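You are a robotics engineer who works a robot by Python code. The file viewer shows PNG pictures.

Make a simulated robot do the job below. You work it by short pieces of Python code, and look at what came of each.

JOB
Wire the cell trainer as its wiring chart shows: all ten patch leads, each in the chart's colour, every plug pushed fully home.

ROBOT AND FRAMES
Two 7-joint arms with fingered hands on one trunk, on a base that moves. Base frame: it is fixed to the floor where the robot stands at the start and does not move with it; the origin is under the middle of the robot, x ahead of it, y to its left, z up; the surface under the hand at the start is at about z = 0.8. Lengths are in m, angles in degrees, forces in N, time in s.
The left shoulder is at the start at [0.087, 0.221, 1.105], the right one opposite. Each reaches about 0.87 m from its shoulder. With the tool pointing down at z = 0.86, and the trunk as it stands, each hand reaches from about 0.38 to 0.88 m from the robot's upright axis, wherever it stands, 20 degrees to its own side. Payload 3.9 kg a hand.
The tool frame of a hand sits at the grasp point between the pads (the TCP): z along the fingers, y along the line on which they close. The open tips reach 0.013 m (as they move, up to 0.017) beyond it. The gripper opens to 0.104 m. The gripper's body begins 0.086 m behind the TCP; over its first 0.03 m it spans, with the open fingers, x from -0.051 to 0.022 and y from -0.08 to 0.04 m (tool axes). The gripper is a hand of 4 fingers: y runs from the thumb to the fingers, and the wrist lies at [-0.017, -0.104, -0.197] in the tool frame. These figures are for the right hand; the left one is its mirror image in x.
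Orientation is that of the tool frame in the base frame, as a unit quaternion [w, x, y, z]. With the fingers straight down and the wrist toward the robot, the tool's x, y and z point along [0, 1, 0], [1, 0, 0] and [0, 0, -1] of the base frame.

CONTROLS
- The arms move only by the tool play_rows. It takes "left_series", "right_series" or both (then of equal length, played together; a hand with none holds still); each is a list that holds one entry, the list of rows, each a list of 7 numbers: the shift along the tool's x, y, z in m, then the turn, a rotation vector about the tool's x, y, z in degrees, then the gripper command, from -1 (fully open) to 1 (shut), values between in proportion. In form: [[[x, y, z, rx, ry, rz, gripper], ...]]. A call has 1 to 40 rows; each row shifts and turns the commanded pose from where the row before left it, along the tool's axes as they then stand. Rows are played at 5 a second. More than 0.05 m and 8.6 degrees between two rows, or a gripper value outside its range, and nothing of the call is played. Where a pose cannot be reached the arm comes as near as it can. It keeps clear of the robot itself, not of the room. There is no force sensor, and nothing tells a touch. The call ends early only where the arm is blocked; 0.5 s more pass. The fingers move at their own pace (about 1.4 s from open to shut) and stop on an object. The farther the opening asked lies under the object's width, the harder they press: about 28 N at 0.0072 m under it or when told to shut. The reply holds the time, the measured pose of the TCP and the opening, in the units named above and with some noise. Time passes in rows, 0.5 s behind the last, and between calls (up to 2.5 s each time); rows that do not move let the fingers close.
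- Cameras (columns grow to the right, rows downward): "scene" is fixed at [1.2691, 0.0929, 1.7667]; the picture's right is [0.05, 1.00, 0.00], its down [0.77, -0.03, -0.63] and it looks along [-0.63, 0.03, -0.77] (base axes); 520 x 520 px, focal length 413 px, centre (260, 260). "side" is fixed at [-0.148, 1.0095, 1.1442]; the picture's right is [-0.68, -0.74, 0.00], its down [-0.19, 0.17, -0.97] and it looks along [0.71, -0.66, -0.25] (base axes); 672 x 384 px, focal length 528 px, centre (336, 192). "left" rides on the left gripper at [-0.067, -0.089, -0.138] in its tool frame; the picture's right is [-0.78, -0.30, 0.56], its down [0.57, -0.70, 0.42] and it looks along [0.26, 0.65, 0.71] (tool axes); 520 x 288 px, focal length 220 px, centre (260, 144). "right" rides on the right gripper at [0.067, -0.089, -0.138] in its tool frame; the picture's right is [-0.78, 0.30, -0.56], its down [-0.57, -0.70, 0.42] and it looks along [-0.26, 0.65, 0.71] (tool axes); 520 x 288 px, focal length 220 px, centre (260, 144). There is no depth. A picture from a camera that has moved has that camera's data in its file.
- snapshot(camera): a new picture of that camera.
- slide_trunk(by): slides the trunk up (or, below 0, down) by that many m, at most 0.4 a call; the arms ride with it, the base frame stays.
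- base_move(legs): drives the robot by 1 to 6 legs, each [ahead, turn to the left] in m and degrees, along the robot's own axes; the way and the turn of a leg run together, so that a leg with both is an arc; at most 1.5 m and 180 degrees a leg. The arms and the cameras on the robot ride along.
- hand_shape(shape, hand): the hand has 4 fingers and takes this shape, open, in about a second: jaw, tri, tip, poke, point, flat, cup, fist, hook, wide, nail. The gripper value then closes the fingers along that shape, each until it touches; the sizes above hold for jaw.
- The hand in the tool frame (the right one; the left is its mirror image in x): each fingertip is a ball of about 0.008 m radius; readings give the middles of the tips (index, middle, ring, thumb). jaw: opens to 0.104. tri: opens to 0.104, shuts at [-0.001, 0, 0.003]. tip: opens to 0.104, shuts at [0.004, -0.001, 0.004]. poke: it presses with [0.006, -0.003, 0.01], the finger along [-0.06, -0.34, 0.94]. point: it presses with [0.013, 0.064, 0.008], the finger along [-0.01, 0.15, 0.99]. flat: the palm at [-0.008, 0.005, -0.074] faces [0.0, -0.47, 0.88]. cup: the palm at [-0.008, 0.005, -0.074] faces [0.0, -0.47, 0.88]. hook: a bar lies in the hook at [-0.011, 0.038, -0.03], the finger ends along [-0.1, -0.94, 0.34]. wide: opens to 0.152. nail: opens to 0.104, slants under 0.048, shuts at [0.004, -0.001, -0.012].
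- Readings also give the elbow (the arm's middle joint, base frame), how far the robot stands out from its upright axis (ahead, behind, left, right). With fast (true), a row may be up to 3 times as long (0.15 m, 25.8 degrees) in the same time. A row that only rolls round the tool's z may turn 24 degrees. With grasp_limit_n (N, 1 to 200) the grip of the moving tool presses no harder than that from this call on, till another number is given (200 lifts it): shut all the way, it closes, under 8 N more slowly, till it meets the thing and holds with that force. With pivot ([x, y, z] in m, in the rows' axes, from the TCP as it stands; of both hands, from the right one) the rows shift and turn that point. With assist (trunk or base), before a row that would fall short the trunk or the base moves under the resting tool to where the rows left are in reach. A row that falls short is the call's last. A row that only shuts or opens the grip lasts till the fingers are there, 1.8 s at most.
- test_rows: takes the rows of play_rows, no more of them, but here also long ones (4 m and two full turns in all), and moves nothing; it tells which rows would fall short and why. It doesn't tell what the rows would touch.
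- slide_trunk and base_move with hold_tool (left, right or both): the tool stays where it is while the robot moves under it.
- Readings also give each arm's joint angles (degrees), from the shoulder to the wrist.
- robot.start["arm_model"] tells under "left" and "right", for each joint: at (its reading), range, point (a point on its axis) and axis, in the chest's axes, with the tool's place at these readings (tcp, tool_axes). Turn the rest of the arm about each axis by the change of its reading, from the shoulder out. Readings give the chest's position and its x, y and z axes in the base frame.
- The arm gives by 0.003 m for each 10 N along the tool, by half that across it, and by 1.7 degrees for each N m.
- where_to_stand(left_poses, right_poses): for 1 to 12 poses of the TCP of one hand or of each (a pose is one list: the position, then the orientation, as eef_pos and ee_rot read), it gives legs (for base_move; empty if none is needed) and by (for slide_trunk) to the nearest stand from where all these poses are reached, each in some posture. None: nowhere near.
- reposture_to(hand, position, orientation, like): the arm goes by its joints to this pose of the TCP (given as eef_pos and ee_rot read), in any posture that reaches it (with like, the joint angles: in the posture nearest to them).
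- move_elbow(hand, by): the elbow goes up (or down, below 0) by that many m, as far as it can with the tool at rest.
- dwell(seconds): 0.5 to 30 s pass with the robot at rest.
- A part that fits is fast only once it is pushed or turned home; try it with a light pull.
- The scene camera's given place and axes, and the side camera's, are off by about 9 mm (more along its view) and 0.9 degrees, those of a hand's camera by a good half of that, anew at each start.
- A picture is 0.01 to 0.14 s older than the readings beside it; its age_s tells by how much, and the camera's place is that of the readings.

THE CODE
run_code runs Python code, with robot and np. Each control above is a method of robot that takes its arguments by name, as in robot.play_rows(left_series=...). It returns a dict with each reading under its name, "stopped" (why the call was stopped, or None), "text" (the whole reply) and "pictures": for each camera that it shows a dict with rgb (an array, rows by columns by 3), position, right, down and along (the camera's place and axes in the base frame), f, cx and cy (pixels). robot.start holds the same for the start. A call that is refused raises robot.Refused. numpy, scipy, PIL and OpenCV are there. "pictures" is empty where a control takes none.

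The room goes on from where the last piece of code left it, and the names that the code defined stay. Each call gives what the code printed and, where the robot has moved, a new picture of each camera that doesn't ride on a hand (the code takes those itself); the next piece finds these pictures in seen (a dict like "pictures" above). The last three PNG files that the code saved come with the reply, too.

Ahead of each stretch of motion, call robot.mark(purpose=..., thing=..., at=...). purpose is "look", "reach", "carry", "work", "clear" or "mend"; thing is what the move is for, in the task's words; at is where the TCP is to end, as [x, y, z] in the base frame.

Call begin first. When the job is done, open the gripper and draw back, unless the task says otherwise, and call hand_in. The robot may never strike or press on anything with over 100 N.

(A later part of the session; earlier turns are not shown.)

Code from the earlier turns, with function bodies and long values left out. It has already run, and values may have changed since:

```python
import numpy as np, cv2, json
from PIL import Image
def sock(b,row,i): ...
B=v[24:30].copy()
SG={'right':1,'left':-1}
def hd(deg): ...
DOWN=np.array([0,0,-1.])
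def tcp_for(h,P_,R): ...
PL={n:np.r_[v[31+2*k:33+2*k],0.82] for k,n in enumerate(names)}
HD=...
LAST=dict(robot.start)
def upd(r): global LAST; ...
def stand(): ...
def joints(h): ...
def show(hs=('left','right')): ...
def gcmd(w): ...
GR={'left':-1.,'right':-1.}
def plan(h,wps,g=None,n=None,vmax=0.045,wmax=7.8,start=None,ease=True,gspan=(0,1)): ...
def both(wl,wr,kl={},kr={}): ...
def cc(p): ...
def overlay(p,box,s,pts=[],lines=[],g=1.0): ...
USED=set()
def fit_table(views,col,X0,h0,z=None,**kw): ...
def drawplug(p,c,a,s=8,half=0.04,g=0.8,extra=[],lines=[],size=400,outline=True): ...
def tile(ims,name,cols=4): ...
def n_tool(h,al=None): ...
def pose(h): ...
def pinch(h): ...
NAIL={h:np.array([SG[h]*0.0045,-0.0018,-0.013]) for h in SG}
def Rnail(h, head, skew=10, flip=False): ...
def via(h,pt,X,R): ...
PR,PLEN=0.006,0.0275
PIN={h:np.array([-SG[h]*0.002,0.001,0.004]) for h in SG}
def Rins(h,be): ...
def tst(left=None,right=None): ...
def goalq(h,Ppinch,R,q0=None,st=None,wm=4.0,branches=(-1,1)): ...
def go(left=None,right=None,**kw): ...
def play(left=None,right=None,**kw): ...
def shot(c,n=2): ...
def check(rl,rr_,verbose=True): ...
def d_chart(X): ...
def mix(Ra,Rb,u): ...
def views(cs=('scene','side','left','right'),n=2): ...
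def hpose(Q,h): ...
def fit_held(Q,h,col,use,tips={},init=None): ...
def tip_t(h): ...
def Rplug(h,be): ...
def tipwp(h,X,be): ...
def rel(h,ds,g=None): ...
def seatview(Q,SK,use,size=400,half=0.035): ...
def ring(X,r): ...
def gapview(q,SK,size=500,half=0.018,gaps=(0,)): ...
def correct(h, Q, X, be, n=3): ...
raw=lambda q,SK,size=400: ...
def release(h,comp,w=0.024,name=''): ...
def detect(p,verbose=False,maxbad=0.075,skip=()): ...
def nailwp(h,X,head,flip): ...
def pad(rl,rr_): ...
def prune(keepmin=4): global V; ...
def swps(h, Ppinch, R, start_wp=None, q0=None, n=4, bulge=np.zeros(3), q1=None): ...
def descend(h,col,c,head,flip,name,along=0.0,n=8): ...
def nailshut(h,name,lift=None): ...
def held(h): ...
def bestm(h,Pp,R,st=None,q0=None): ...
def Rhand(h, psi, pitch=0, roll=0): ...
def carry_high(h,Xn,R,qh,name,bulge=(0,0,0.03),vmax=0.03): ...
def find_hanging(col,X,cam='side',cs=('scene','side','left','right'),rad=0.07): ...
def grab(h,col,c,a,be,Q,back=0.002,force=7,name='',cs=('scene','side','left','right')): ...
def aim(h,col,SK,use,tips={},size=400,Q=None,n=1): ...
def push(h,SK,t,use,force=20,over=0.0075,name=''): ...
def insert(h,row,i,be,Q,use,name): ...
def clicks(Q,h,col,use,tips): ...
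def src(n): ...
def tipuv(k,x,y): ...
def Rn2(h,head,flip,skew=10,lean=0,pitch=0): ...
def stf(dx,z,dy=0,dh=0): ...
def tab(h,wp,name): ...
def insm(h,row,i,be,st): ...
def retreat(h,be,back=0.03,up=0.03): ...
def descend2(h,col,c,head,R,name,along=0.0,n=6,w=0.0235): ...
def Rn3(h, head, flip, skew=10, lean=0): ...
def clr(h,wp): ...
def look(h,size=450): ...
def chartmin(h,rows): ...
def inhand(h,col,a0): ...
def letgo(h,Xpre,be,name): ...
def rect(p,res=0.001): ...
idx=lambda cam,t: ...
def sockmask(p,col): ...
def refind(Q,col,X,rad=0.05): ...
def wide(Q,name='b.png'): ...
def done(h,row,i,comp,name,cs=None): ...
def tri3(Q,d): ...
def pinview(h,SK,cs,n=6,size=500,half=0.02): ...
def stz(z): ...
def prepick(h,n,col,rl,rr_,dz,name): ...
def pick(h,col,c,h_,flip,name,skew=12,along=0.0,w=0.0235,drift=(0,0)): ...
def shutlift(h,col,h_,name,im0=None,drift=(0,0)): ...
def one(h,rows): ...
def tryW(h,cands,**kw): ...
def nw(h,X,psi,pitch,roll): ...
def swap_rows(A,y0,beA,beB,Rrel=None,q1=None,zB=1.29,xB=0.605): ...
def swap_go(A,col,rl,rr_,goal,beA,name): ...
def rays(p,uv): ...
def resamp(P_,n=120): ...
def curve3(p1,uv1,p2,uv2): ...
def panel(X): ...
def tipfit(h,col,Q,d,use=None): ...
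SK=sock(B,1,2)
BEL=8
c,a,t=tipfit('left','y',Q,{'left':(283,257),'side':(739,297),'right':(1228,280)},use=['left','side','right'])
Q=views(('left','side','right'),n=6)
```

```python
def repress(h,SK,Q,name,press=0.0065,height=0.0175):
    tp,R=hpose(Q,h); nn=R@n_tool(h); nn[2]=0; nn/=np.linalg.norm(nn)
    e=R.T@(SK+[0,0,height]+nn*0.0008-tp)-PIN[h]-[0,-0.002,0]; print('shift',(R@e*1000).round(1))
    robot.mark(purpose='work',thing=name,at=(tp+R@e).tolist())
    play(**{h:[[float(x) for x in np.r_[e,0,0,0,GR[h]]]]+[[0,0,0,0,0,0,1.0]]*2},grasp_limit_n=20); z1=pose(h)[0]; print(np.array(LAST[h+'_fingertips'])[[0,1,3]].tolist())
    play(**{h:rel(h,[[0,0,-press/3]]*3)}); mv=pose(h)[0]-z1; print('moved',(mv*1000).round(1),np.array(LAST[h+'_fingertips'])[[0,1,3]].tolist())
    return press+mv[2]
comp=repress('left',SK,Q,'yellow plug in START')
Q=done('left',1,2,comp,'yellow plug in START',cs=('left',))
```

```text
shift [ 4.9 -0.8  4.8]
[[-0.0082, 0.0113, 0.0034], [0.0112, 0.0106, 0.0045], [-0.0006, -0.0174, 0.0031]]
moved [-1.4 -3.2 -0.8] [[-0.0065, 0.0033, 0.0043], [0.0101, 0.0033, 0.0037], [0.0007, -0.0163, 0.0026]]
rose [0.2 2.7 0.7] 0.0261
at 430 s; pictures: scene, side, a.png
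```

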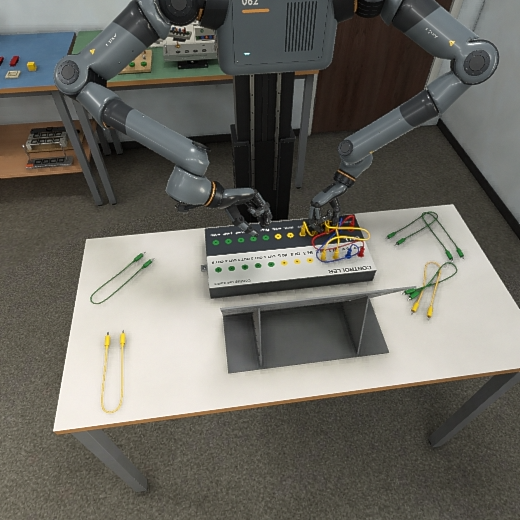

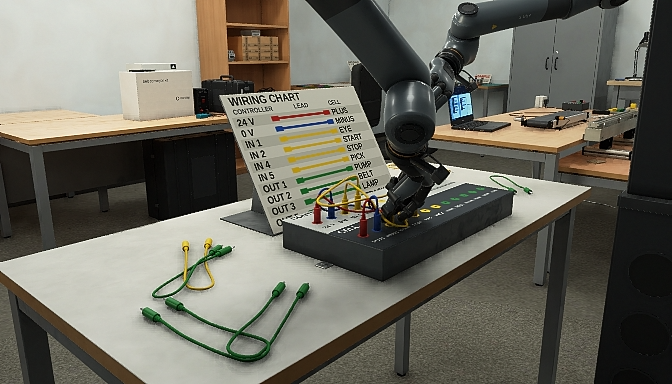

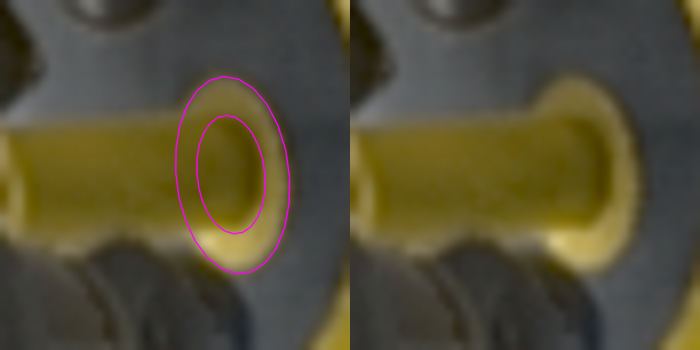

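```python
C=cc(shot('scene',6))
for n in ('yC1','yC2'):
    c,h_=fit_table([C],'y',PL[n],HD[n]); print(n,c,h_); PL[n]=c; HD[n]=h_
n='yC1'
for skew in (12,0):
  RB=Rnail('right',HD[n],skew=skew,flip=True); print('psi',np.degrees(np.arctan2(RB[1,1],RB[0,1])))
  print([(z,bestm('right',*via('right',NAIL['right'],PL[n],RB),st=stz(z))) for z in (1.28,1.32,1.35)])
RB2=Rnail('right',HD['yC2'],skew=25)
print([(z,bestm('right',*via('right',NAIL['right'],PL['yC2'],RB2),st=stz(z))) for z in (1.12,1.16,1.2,1.24)])
print(joints('right'),joints('left'))
for X,ps,ro in (([0.74,-0.23,1.1],-30,15),([0.74,-0.23,1.1],20,25),([0.73,-0.22,1.25],60,45),([0.73,-0.22,1.25],90,55),([0.65,0.2,1.46],90,55),([0.65,0.2,1.46],110,55),([0.65,0.2,1.46],70,55)):
    print(X,ps,ro,[(lambda g:None if g is None else (g[1].round().astype(int).tolist(),round(g[2])))(goalq('right',*nw('right',X,ps,0,ro),branches=(b,))) for b in (-1,1)])
```

```text
yC1 [ 0.7356 -0.2428  0.807 ] -173.59735850756516
yC2 [ 0.7404 -0.2819  0.807 ] -174.15874282441843
psi -95.59735850756515
[(1.28, ([23, 7, 32, 72, 139, 85, -105], 25)), (1.32, ([24, 8, 32, 63, 139, 80, -100], 25)), (1.35, ([26, 10, 32, 54, 139, 75, -96], 25))]
psi -83.59735850756516
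[(1.28, ([20, 2, 36, 78, 139, 77, -119], 25)), (1.32, ([21, 4, 36, 70, 139, 72, -114], 25)), (1.35, ([22, 5, 36, 62, 138, 68, -110], 26))]
[(1.12, ([35, 71, -32, 60, 114, -77, -81], 38)), (1.16, ([35, 66, -32, 54, 112, -76, -85], 39)), (1.2, ([37, 62, -36, 46, 112, -75, -90], 31)), (1.24, ([40, 50, -24, 29, 98, -78, -98], 14))]
[  11.    63.2  -45.5  121.2  103.5  -42.  -131.1] [  45.6   59.7 -112.7  119.   148.4   33.2 -135.8]
[0.74, -0.23, 1.1] -30 15 [([13, 61, -28, 101, 20, -79, 64], 36), ([35, 80, -48, 91, -137, 68, -118], 27)]
[0.74, -0.23, 1.1] 20 25 [([-2, 58, -12, 106, 26, -53, 7], 38), ([81, 91, -112, 94, -130, 22, -147], 25)]
[0.73, -0.22, 1.25] 60 45 [([-10, 56, 16, 122, 58, -55, -53], 22), ([76, 115, -108, 117, 6, 0, 31], 27)]
[0.73, -0.22, 1.25] 90 55 [([-10, 58, 24, 110, 99, -59, -105], 34), ([6, 114, -44, 106, 30, 33, -10], 33)]
[0.65, 0.2, 1.46] 90 55 [([48, 26, -24, 137, 35, -94, -33], 7), ([65, 59, -28, 122, -115, 69, 148], 22)]
[0.65, 0.2, 1.46] 110 55 [([49, 49, -20, 136, 69, -70, -43], 8), ([70, 74, -44, 116, -80, 43, 116], 28)]
[0.65, 0.2, 1.46] 70 55 [([56, 26, -36, 134, 20, -105, -14], 10), ([158, 60, -124, 121, -103, 39, -160], 12)]
at 430 s; pictures: none, as the robot has not moved
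```

```python
n='yC2'; RB=Rnail('right',HD[n],skew=22); DZ=1.19-stand()[3]
print(bestm('right',*via('right',NAIL['right'],PL[n],RB),st=stz(1.19)))
goal=via('right',NAIL['right'],PL[n]+[0.003,-0.003,0.045-DZ],RB)
wr=swps('right',*goal,n=4,bulge=np.array([-0.04,-0.02,0.0]))
wl=retreat('left',BEL)+[(np.array([0.46,0.35,1.09]),Rins('left',-8)),(np.array([0.61,0.32,1.25]),Rins('left',-20))]
rl,rr_=both(wl,wr,dict(vmax=0.035),dict(vmax=0.04)); check(rl,rr_); print(chartmin('right',rr_),tst(rl,rr_))
```

```text
([39, 62, -36, 45, 112, -78, -92], 30)
right goal q [ 38.  66. -32.  52. 111. -80. -87.]
rows 16 hand-hand min 0.164 env min 0.010 tcp dist 0.307..0.644 end 0.644
0.185 [('left hand would fall short', 'row 5, 6, 7, 8, 9, 10 (row 5: joint 4, 5 at its end (1 is at the shoulder); short by 0.004 m and 0.0 degrees; another posture of the arm reaches the last pose; with assist the robot looks for a place from which the rows are in rea')]
at 430 s; pictures: scene, side
```

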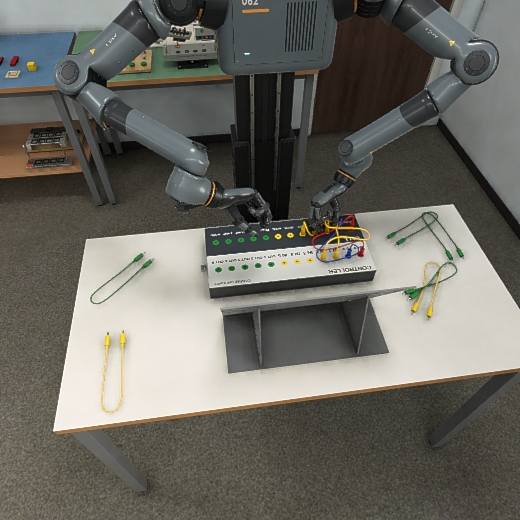

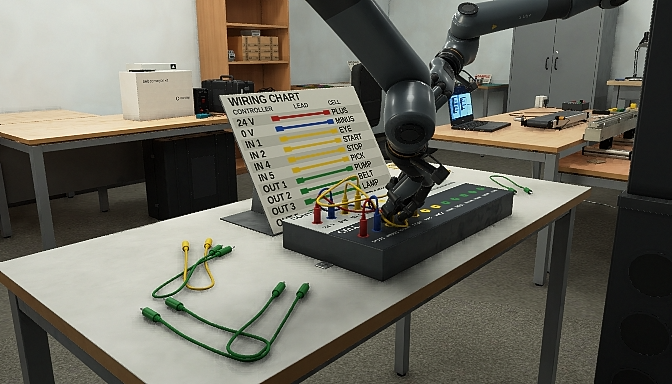

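```python
def cands_ret(h,be,Xend,beend):
    P0=pinch(h); R=pose(h)[1]; n_=hd(be); out=[]
    for back,u1 in ((0.025,0.15),(0.02,0.3),(0.025,0.0)):
      for Xm,bem in (([0.47,P0[1]+0.02*(-SG[h]),1.03],beend),([0.50,P0[1]+0.05*(-SG[h]),1.03],beend-15*(-SG[h])),([0.50,P0[1],1.03],(be+beend)/2)):
        Rm=Rins(h,bem)
        out.append([(P0-n_*back+[0,0,0.03],mix(R,Rm,u1*0.3)),(P0-n_*back+[0,0,0.09],mix(R,Rm,u1*2)),(np.array(Xm),Rm),(np.array(Xend),Rins(h,beend))])
    return out
for W in cands_ret('left',BEL,[0.61,0.32,1.25],-20):
    rows=plan('left',W,vmax=0.035); print(len(rows),str(tst(rows,None))[:150])
```

```text
16 ok
17 ok
16 ok
16 ok
17 ok
16 ok
17 ok
18 ok
16 ok
at 430 s; pictures: scene, side
```

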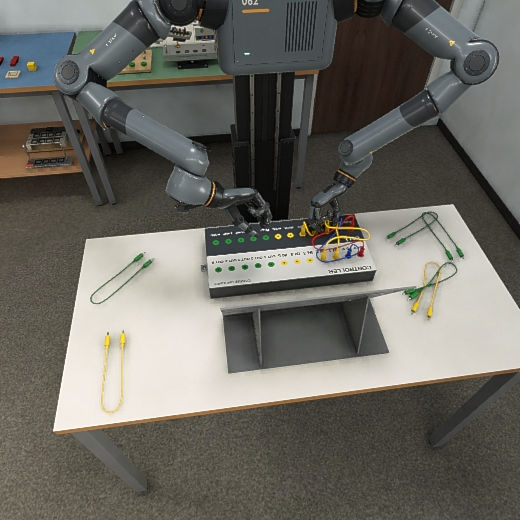

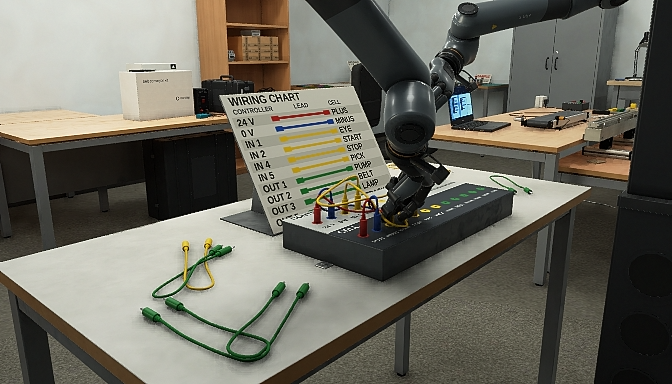

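```python
wl=cands_ret('left',BEL,[0.61,0.32,1.25],-20)[0]
rl,rr_=both(wl,wr,dict(vmax=0.035),dict(vmax=0.04)); check(rl,rr_)
c,h_=prepick('right','yC2','y',rl,rr_,DZ,'yellow lead on the right')
```

```text
rows 16 hand-hand min 0.165 env min 0.010 tcp dist 0.307..0.644 end 0.644
t 438.1 stand [0.1461 0.1716 5.5778 1.1896]
left pinch [0.6099 0.3187 0.9978] a [-0.006  0.004 -1.   ] n [ 0.94  -0.341 -0.007] w 0.0243 q [ 102.   95. -129.  133.   -1.   16.   13.]
right pinch [ 0.7539 -0.2823  0.8346] a [-0.717  0.203 -0.667] n [ 0.642 -0.179 -0.745] w 0.0279 q [ 41.  67. -40.  50. 117. -79. -89.]
[ 0.7414 -0.2817  0.807 ] -173.52945850501993 was [ 0.7404 -0.2819  0.807 ] -174.15874282441843
at 438 s; pictures: scene, side, a.png
```

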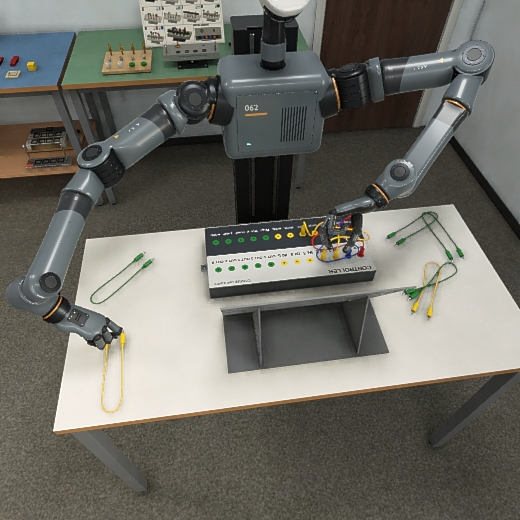

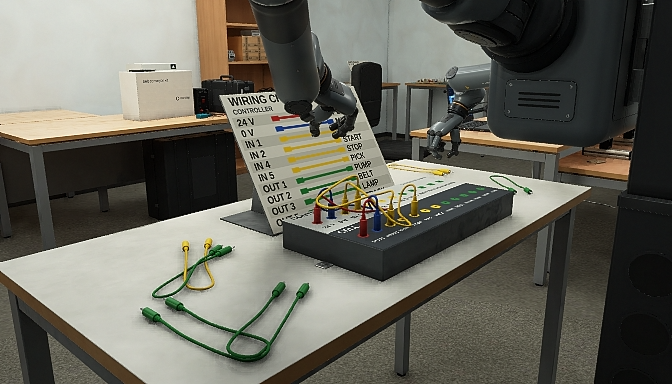

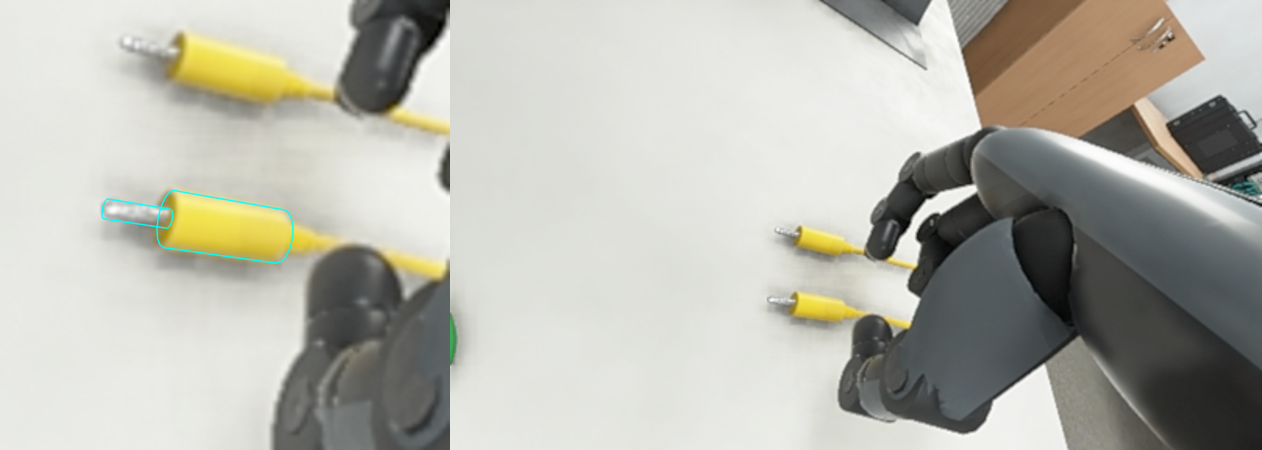

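```python
print([(s,bestm('right',*via('right',NAIL['right'],c,Rnail('right',h_,skew=s)))[1]) for s in (6,10,14,18,22)])
pick('right','y',c,h_,False,'yellow plug',skew=14,w=0.0225)
```

```text
[(6, -1), (10, -1), (14, 18), (18, 24), (22, 29)]
rows 6 hand-hand min 0.507 env min -0.027 tcp dist 0.641..0.651 end 0.651
w 0.0224 [[0.0093, 0.0177, -0.0122], [-0.0001, -0.0205, -0.0132]] tip z [0.8083 0.8093] nail z 0.8091 err tool [-0.2 -0.1  0.3] head -0.4
give [-0.01  0.09  0.37]
right w 0.0091 tips apart 0.0260
[[0.0089, 0.0095, -0.0123], [0.0004, -0.0151, -0.0127]] z [0.8086 0.809 ]
plug in tool [  5.9  -5.1 -14.6] [ 0.94 -0.33 -0.12]
right w 0.0068 tips apart 0.0234
right w 0.0068 tips apart 0.0234
at 443 s; pictures: scene, side, a.png
```

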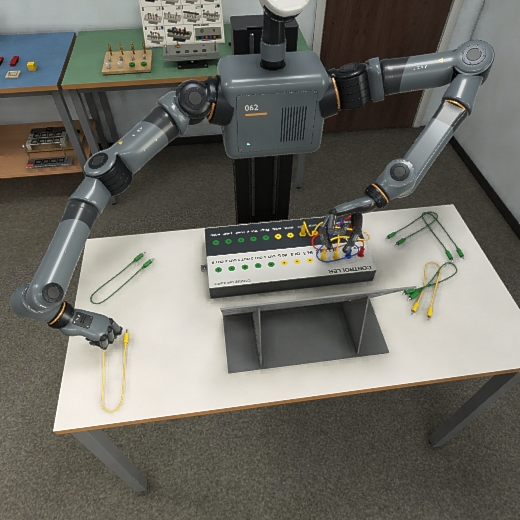

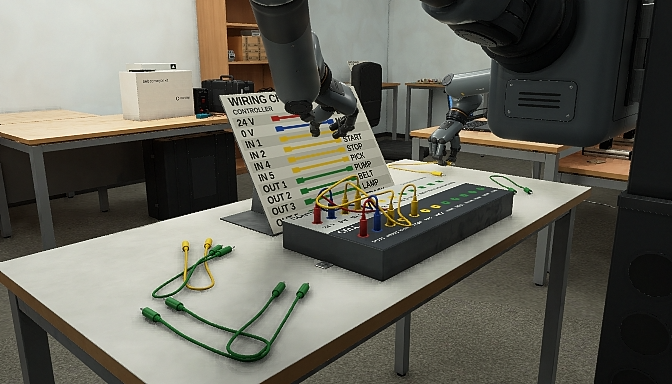

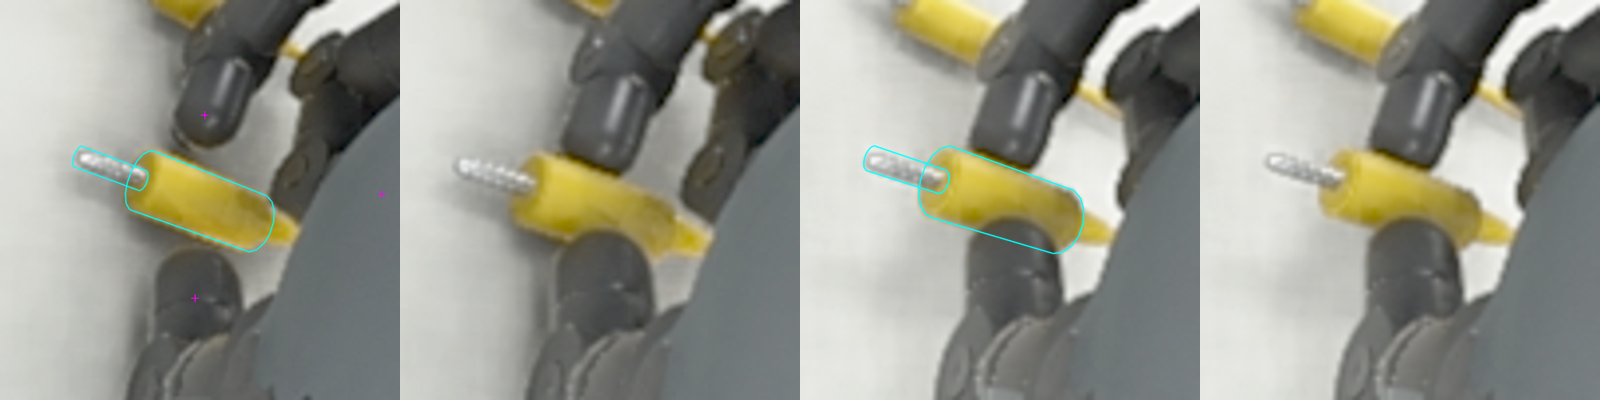

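```python
h='right'
W,rows=tryW(h,[[nw(h,[x+0.005,y-0.005,0.865],52,0,-12),nw(h,[x,y,0.89],ps,3,ro)] for x,y,ps,ro in ((0.735,-0.265,25,-42),(0.725,-0.255,15,-40),(0.72,-0.25,10,-35))],vmax=0.02,wmax=7); print(len(rows),chartmin(h,rows))
robot.mark(purpose='carry',thing='yellow lead',at=(tcp_for(h,*W[-1])+[0,0,0.25]).tolist())
r=go(**{h:rows}); ok=held(h)
if ok: upd(robot.slide_trunk(by=0.252)); show([h]); tile(inhand(h,'y',pose(h)[1]@[0.97,-0.25,0]),'a.png')
XH=np.array([0.645,0.19,1.46])
c_=[[nw(h,[0.735,-0.25,1.19],p1,8,-56),nw(h,[0.73,-0.23,1.26],p1,10,-64),nw(h,[0.68,-0.06,1.41],(p1+p2)/2,10,-64),nw(h,XH,p2,10,-64)] for p1,p2 in ((25,50),(15,42),(5,30),(-5,20))]
W,rr_=tryW(h,c_,vmax=0.029,wmax=5.5); rl=plan('left',[(np.array([0.57,0.25,1.11]),Rins('left',-20))],n=10); rl,rr_=pad(rl,rr_); check(rl,rr_); print(tst(rl,rr_))
```

```text
12 0.227
right w 0.0068 tips apart 0.0234
t 449.4 stand [0.1473 0.1699 5.5778 1.4413]
right pinch [ 0.7341 -0.257   1.1244] a [-0.426  0.905  0.   ] n [ 0.047  0.022 -0.999] w 0.0068 q [ 36.  68. -34.  43. 136. -79. -41.]
plug in tool [ 2.6  0.5 -6.8] [ 0.96 -0.28 -0.06]
right w 0.0068 tips apart 0.0234
rows 24 hand-hand min 0.239 env min 0.203 tcp dist 0.351..0.596 end 0.351
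ok
at 450 s; pictures: scene, side, a.png
```

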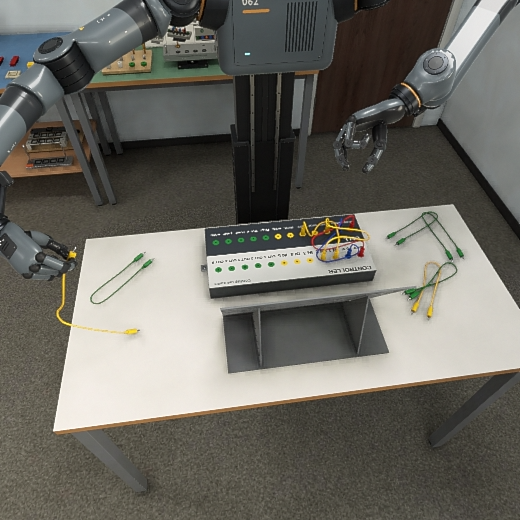

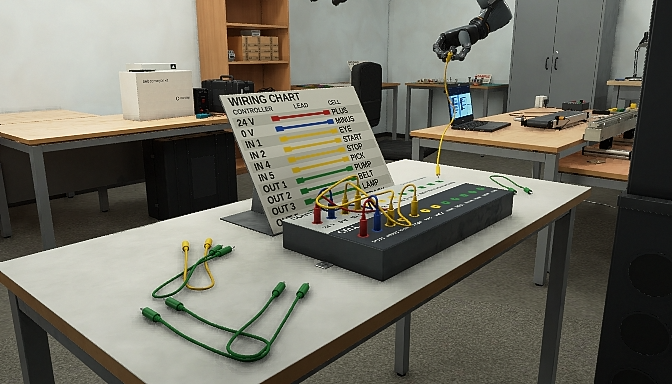

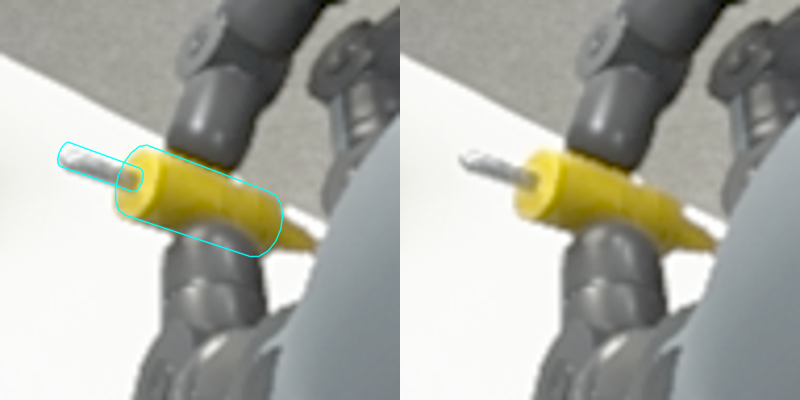

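```python
robot.mark(purpose='carry',thing='yellow lead',at=tcp_for(h,*W[-1]).tolist())
r=go(rl,rr_); ok=held(h); show()
if ok:
    Q,c,a,ims2=find_hanging('y',XH+[0.03,0,-0.385],cs=('scene','side','left')); tile(ims2,'b.png')
tile(inhand(h,'y',pose(h)[1]@[0.97,-0.25,0]),'a.png')
```

```text
right w 0.006 tips apart 0.0246
t 454.9 stand [0.1459 0.1714 5.5778 1.4422]
left pinch [0.568  0.2502 1.1089] a [ 0.     0.005 -1.   ] n [ 0.94  -0.34  -0.002] w 0.0243 q [ 45.  75. -90. 131.   1.  -6. -10.]
right pinch [0.6423 0.2013 1.446 ] a [-0.75   0.552  0.363] n [-0.179  0.359 -0.916] w 0.006 q [ 50.  57. -23. 108. 131. -60.  22.]
settled after 10
score 2.83 [0.6813 0.2143 1.0692] [-0.001   0.0497 -0.9988]
plug in tool [ 2.7  0.2 -6.7] [ 0.97 -0.24 -0.1 ]
right w 0.006 tips apart 0.0246
at 458 s; pictures: scene, side, b.png, a.png
```

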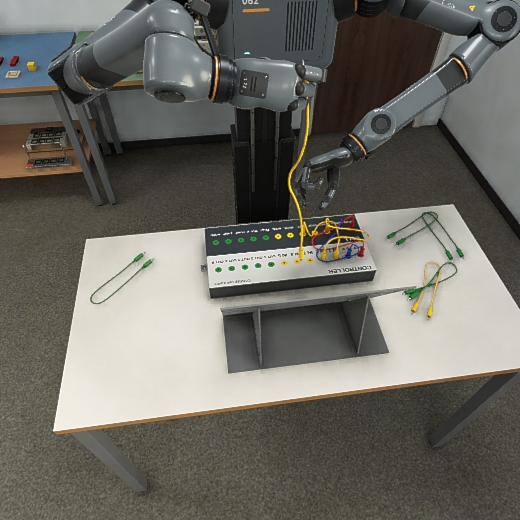

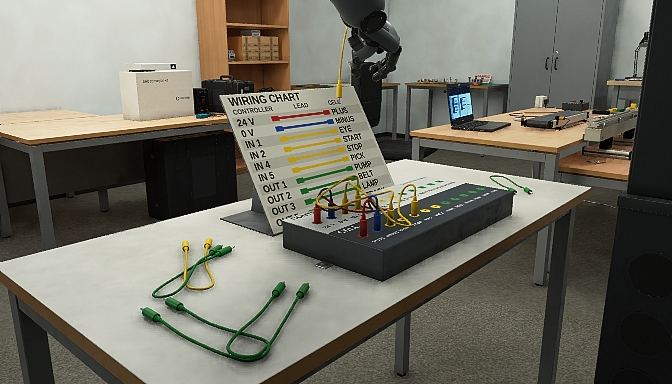

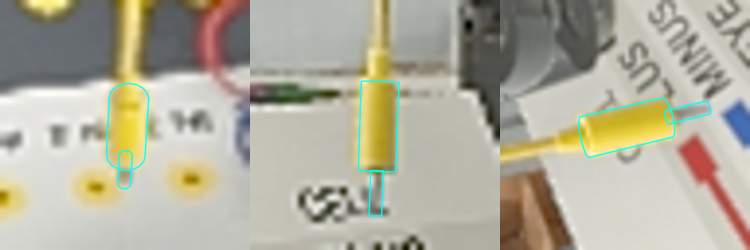

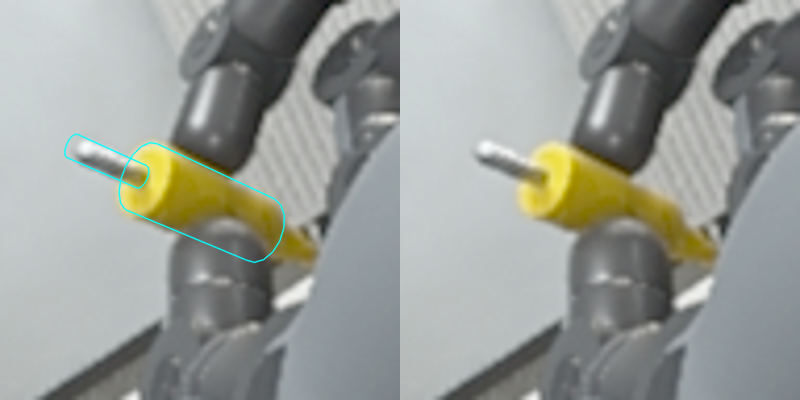

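```python
Q,ok=grab('left','y',c,a,-20,Q,back=0.001,name='hanging yellow plug',cs=('scene','side','left')); print(ok); held('right'); show()
if ok: rl,rr_,goal,ok=swap_rows('right',0.235,30,-25,xB=0.615)
```

```text
w 0.0347 err tool [-0.6  3.4  0.4] n -0.1 a [-0.038  0.072 -0.997]
0.0047 [[-0.0065, 0.0075, 0.0042], [0.0109, 0.0096, 0.0051], [-0.0008, -0.0135, 0.0029]]
left c [ 0.8 -2.1  5.7] alpha 47.4 ay 1.4 grip above base 15.3 tip [-18.   -1.4  26.1] a_w [ 0.083 -0.013 -0.996]
True
right w 0.007 tips apart 0.0240
t 462.6 stand [0.146  0.1714 5.5778 1.4422]
left pinch [0.6836 0.2094 1.0705] a [ 0.004  0.042 -0.999] n [ 0.938 -0.345 -0.011] w 0.0047 q [ 61.  55. -98. 106.  11.  -1.  -8.]
right pinch [0.642  0.2015 1.4457] a [-0.75   0.552  0.363] n [-0.179  0.359 -0.916] w 0.007 q [ 49.  58. -23. 108. 131. -60.  22.]
right goal q [ 23.  47. -56. 109.  70. -26. -91.] via [[0.68, 0.21, 1.31], [0.7, 0.2, 1.18], [0.7, 0.19, 1.08]] clear [0.26 0.15 0.08]
rows 19 hand-hand min 0.072 env min 0.075 tcp dist 0.181..0.362 end 0.284
ok
at 463 s; pictures: scene, side, a.png
```

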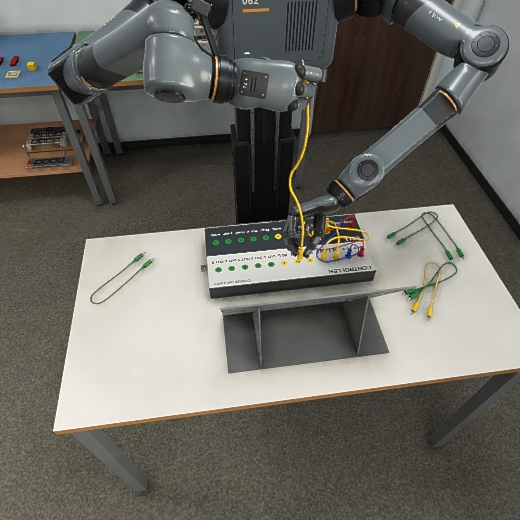

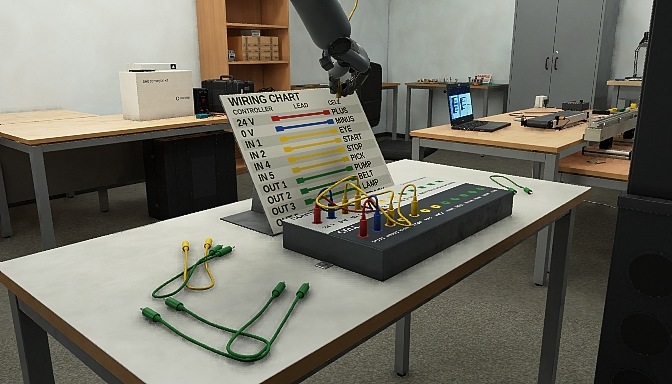

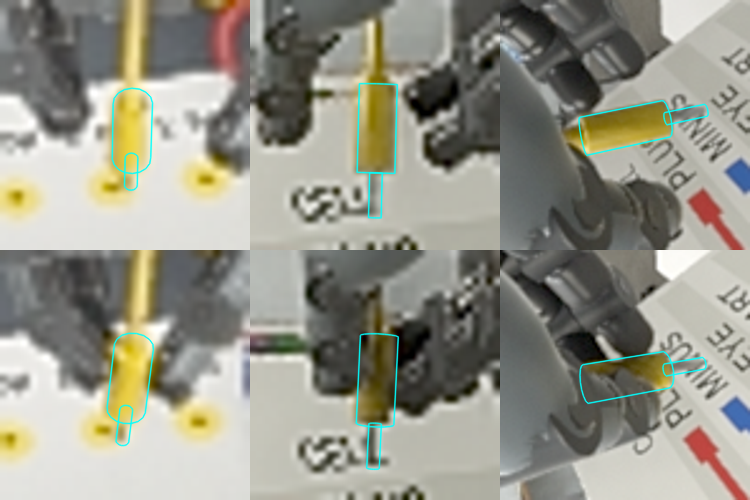

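```python
Q,c,a=swap_go('right','y',rl,rr_,goal,30,'yellow lead')
S=cc(shot('side',8)); C=cc(shot('scene',8)); pts=[sock(B,r_,i) for r_ in (0,1) for i in range(3,7)]
Image.fromarray(overlay(S,(305,170,445,245),10,pts=pts,g=0.7)).save('b.png')
Image.fromarray(overlay(C,(280,205,380,275),10,pts=pts,g=0.8)).save('c.png')
```

```text
right w 0.0069 tips apart 0.0240
t 466.9 stand [0.1457 0.1716 5.5778 1.4427]
left pinch [0.6167 0.2339 1.2913] a [ 0.001  0.007 -1.   ] n [ 0.905 -0.425 -0.002] w 0.0041 q [ 112.   82. -128.  134.   12.   10.   12.]
right pinch [0.6663 0.2043 1.0145] a [ 0.005  0.004 -1.   ] n [0.864 0.503 0.006] w 0.0069 q [ 15.  40. -46. 108.  67. -35. -96.]
rows 7 hand-hand min 0.144 env min 0.076 tcp dist 0.283..0.307 end 0.307
settled after 5
score 2.78 [0.6377 0.1988 0.9955] [ 0.0206 -0.0155 -0.9997]
at 471 s; pictures: scene, side, a.png, b.png, c.png
```

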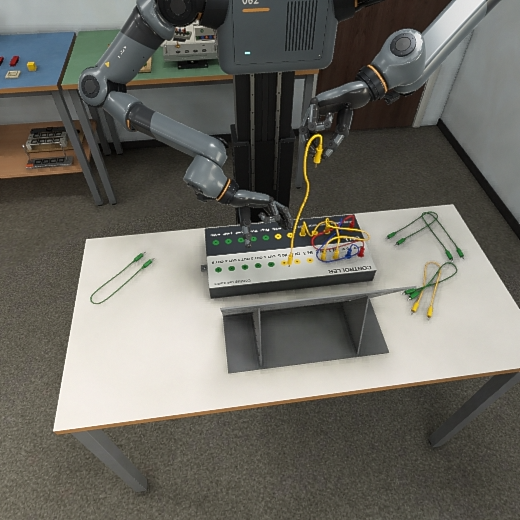

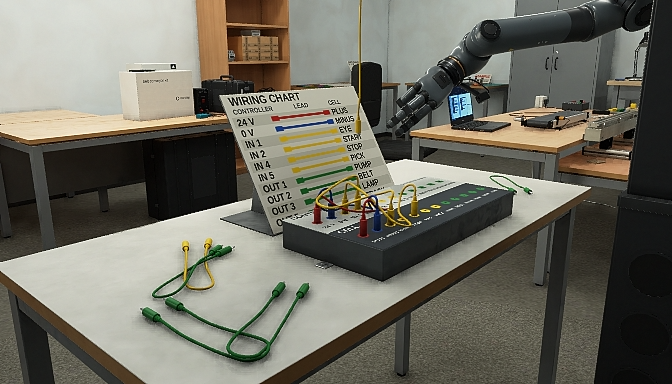

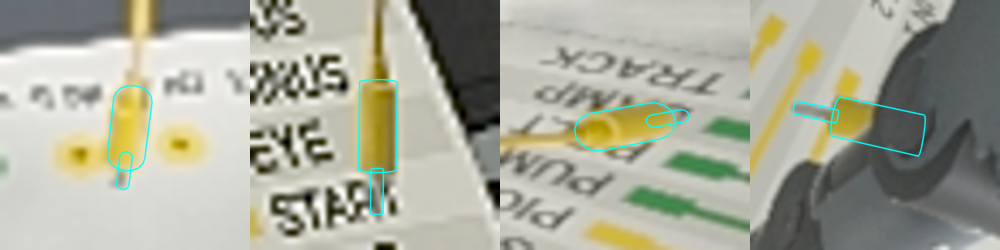

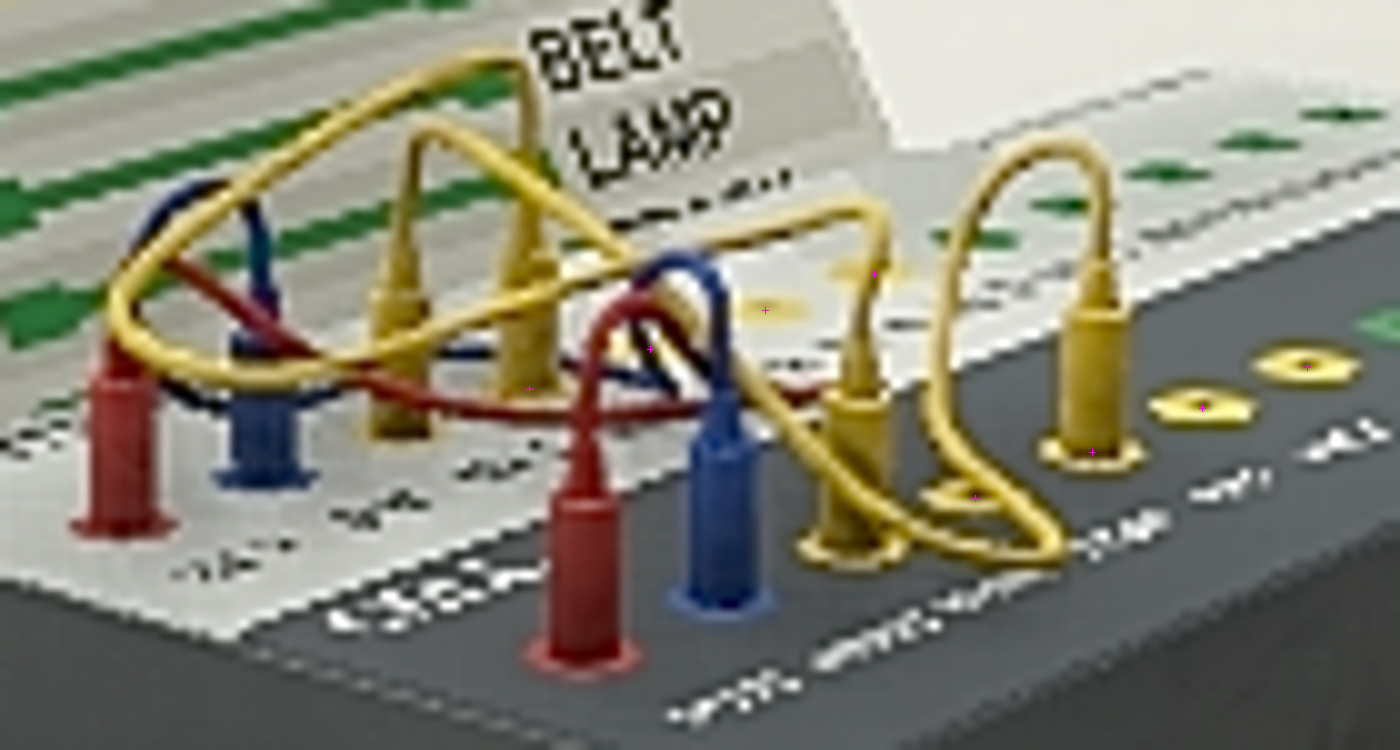

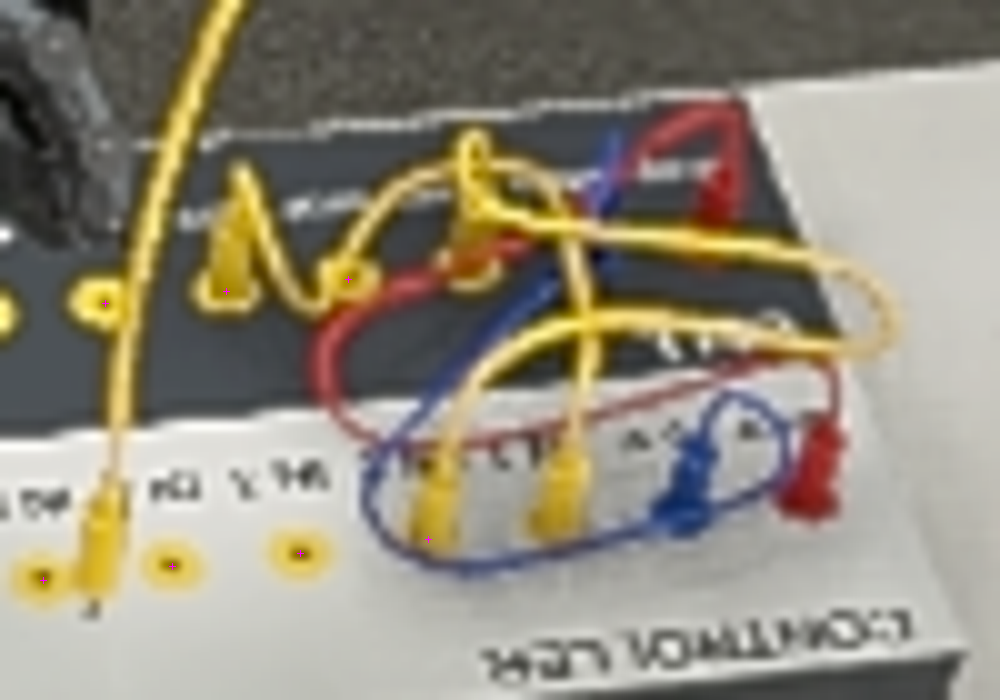

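```python
Q,ok=grab('right','y',c,a,30,Q,name='hanging yellow plug'); print(ok); Image.open('a.png').save('c.png')
SK=sock(B,0,5); print(SK); BER=35
def far_first(SK,BER,XL,name,beL=-15,via_l=None):
    wl=[((pinch('left')+XL)/2+[0.01,0.02,0] if via_l is None else np.array(via_l),Rins('left',-22)),(np.array(XL),Rins('left',beL))]
    P0=pinch('right'); wr=[tipwp('right',[(P0[0]+SK[0])/2-0.01,(P0[1]+SK[1])/2,0.95],33),tipwp('right',SK+[0.003,-0.003,0.05],BER),tipwp('right',SK+[0,0,0.02],BER),tipwp('right',SK+[0,0,0.005],BER)]
    rl=plan('left',wl,vmax=0.032); rr_=plan('right',wr,n=len(rl)+2); rl,rr_=pad(rl,rr_); hh,env,dd=check(rl,rr_); print(np.round(dd,2))
    if hh<0.025 or max(dd)>0.305: print('NOT PLAYED'); return None
    robot.mark(purpose='carry',thing=name,at=tcp_for('right',*wr[-1]).tolist())
    r=go(rl,rr_); show(); return pinview('right',SK,('right','side','scene','left'),n=3,size=420,half=0.022)
if ok: Q=far_first(SK,BER,[0.44,0.41,1.05],'yellow plug to IN 4')
```

```text
w 0.0346 err tool [0.7 1.6 2.1] n 1.1 a [ 0.009 -0.043 -0.999]
0.0045 [[0.008, 0.0087, 0.0042], [-0.0115, 0.0112, 0.0038], [-0.0004, -0.0118, 0.0032]]
right c [-1.4  0.3  7.5] alpha 50.8 ay 1.4 grip above base 16.6 tip [16.1  0.9 29. ] a_w [ 0.141  0.08  -0.987]
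True
[0.5311 0.2374 0.8551]
rows 15 hand-hand min 0.096 env min 0.018 tcp dist 0.226..0.290 end 0.255
[0.29 0.28 0.26 0.25 0.24 0.24 0.23 0.23 0.23 0.23 0.23 0.24 0.25 0.25 0.25]
t 479.0 stand [0.1459 0.1716 5.5778 1.4424]
left pinch [0.4364 0.41   1.0479] a [-0.007  0.002 -1.   ] n [ 0.966 -0.259 -0.008] w 0.0036 q [  38.  103. -109.  141.   50.   19.  -78.]
right pinch [0.5309 0.2369 0.8911] a [-0.105 -0.103 -0.989] n [ 0.811  0.566 -0.145] w 0.0026 q [  6.  33. -59. 103.  52. -32. -94.]
at 479 s; pictures: scene, side, c.png, a.png
```

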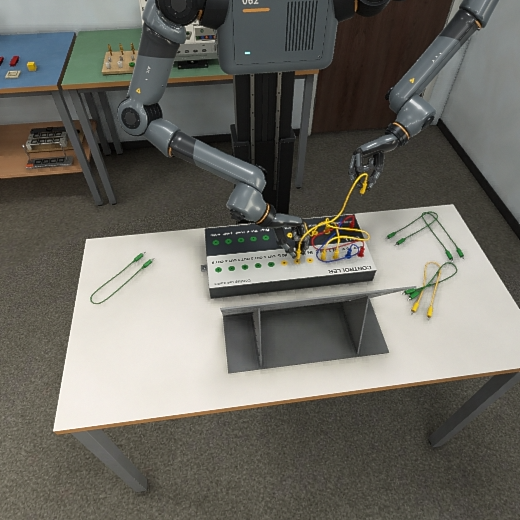

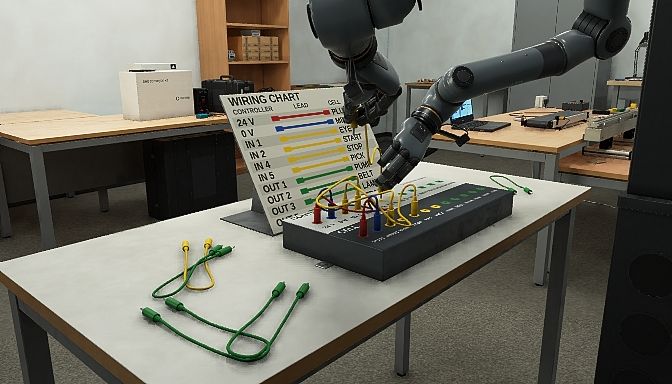

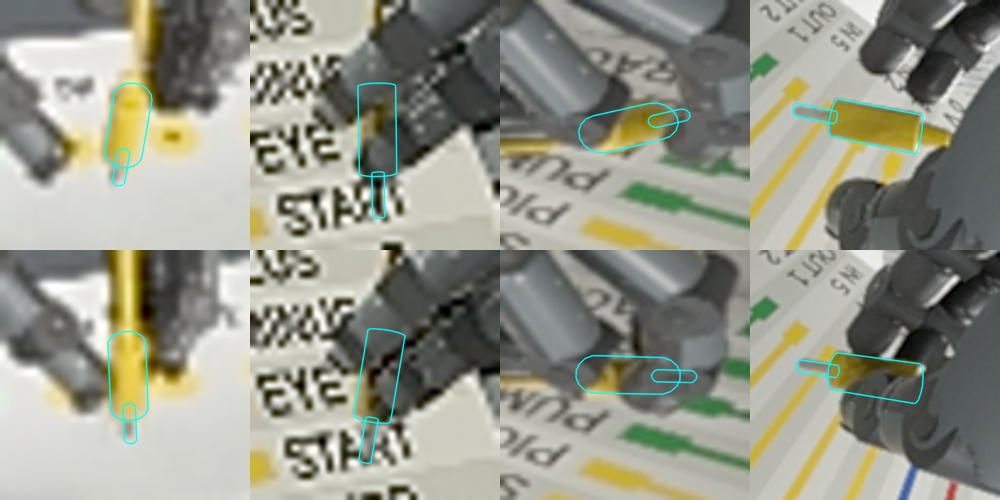

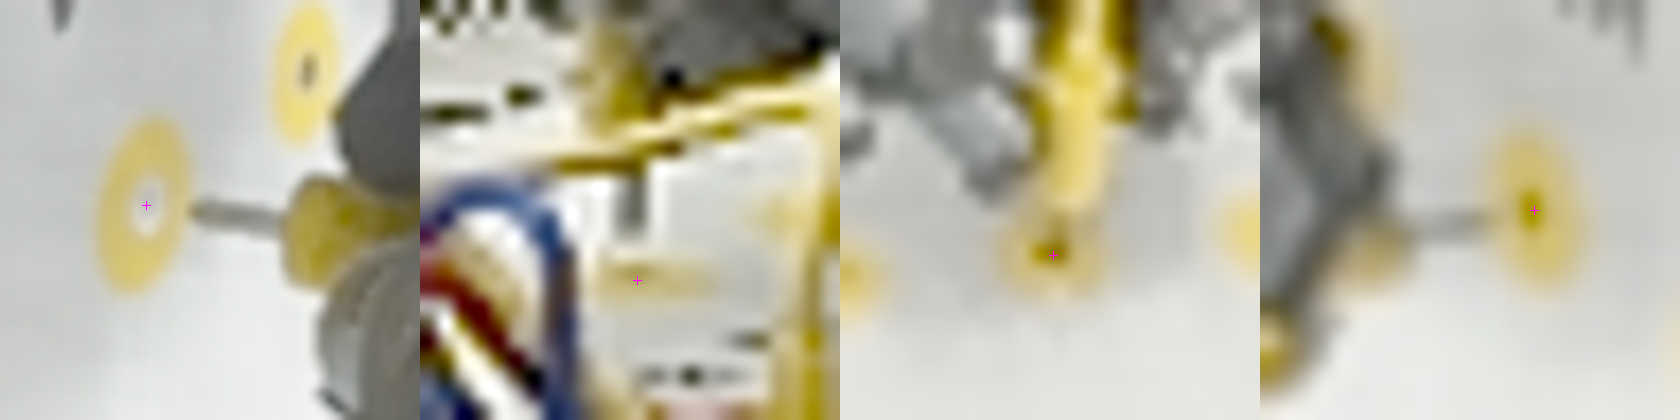

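```python
def push(h,SK,t,use,force=20,over=0.0075,name=''):
    d=SK-t; robot.mark(purpose='work',thing=name,at=(pose(h)[0]+d+[0,0,-0.014]).tolist()); f0=np.array(LAST[h+'_fingertips']); z0=pose(h)[0]
    r=play(**{h:rel(h,[[d[0],d[1],-0.001],[0,0,(d[2]+0.001)/2],[0,0,(d[2]+0.001)/2],[0,0,-0.0025],[0,0,-0.0025]])}); f1=np.array(r[h+'_fingertips']); fs=np.abs(f1-f0)[[0,1,3]].max(); print('finger shift',fs.round(4))
    Q=views(use,n=2); ims=[gapview(Q[k],SK,300,half=0.022) for k in use]; z1=pose(h)[0]
    tp,R=hpose(Q,h); t2=tp+R@tip_t(h); print('tip by hand pose',((t2-SK)*1000).round(1))
    if fs>0.0019 or t2[2]-SK[2]>-0.0015: print('NOT ENTERED'); tile(ims,'a.png'); return Q,None
    return push2(h,SK,use,force,0.009+over,ims)
def push2(h,SK,use,force=20,dz=0.0165,ims=[]):
    z1=pose(h)[0]
    r=play(**{h:rel(h,[[0,0,0]]*2+[[0,0,-dz/6]]*6)},grasp_limit_n=force); print(np.array(r[h+'_fingertips'])[[0,1,3]].tolist())
    Q=views(use,n=2); mv=pose(h)[0]-z1; print('moved',(mv*1000).round(1),'of',dz)
    tile(ims+[gapview(Q[k],SK,300) for k in Q],'a.png',len(use)); return Q,dz+mv[2]
c,a,t=tipfit('right','y',Q,{'right':(188,209),'side':(630,236),'left':(1492,222)},use=['right','side','left','scene'])
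if a[2]<-0.997 and np.linalg.norm((t-SK)[:2])<0.0025:
    Q,comp=push('right',SK,t,['right','side','left'],name='yellow plug into IN 4'); print(comp)
```

```text
right c [-2.2  0.4  8. ] alpha 48.7 ay 1.5 grip above base 16.5 tip [16.1  1.1 28.8] a_w [-0.025 -0.015 -1.   ]
tip - socket [0.  0.5 5. ] by tips alone [0.  0.5 5. ] [ 0.2   0.18  0.33  0.23  0.26 -0.12]
finger shift 0.0
tip by hand pose [-0.4  0.6 -4.1]
[[0.0075, 0.005, 0.0037], [-0.0112, 0.0098, 0.0045], [-0.0004, -0.0098, 0.0031]]
moved [ -1.3  -0.3 -12.3] of 0.0165
0.004245188017551513
at 483 s; pictures: scene, side, b.png, a.png
```

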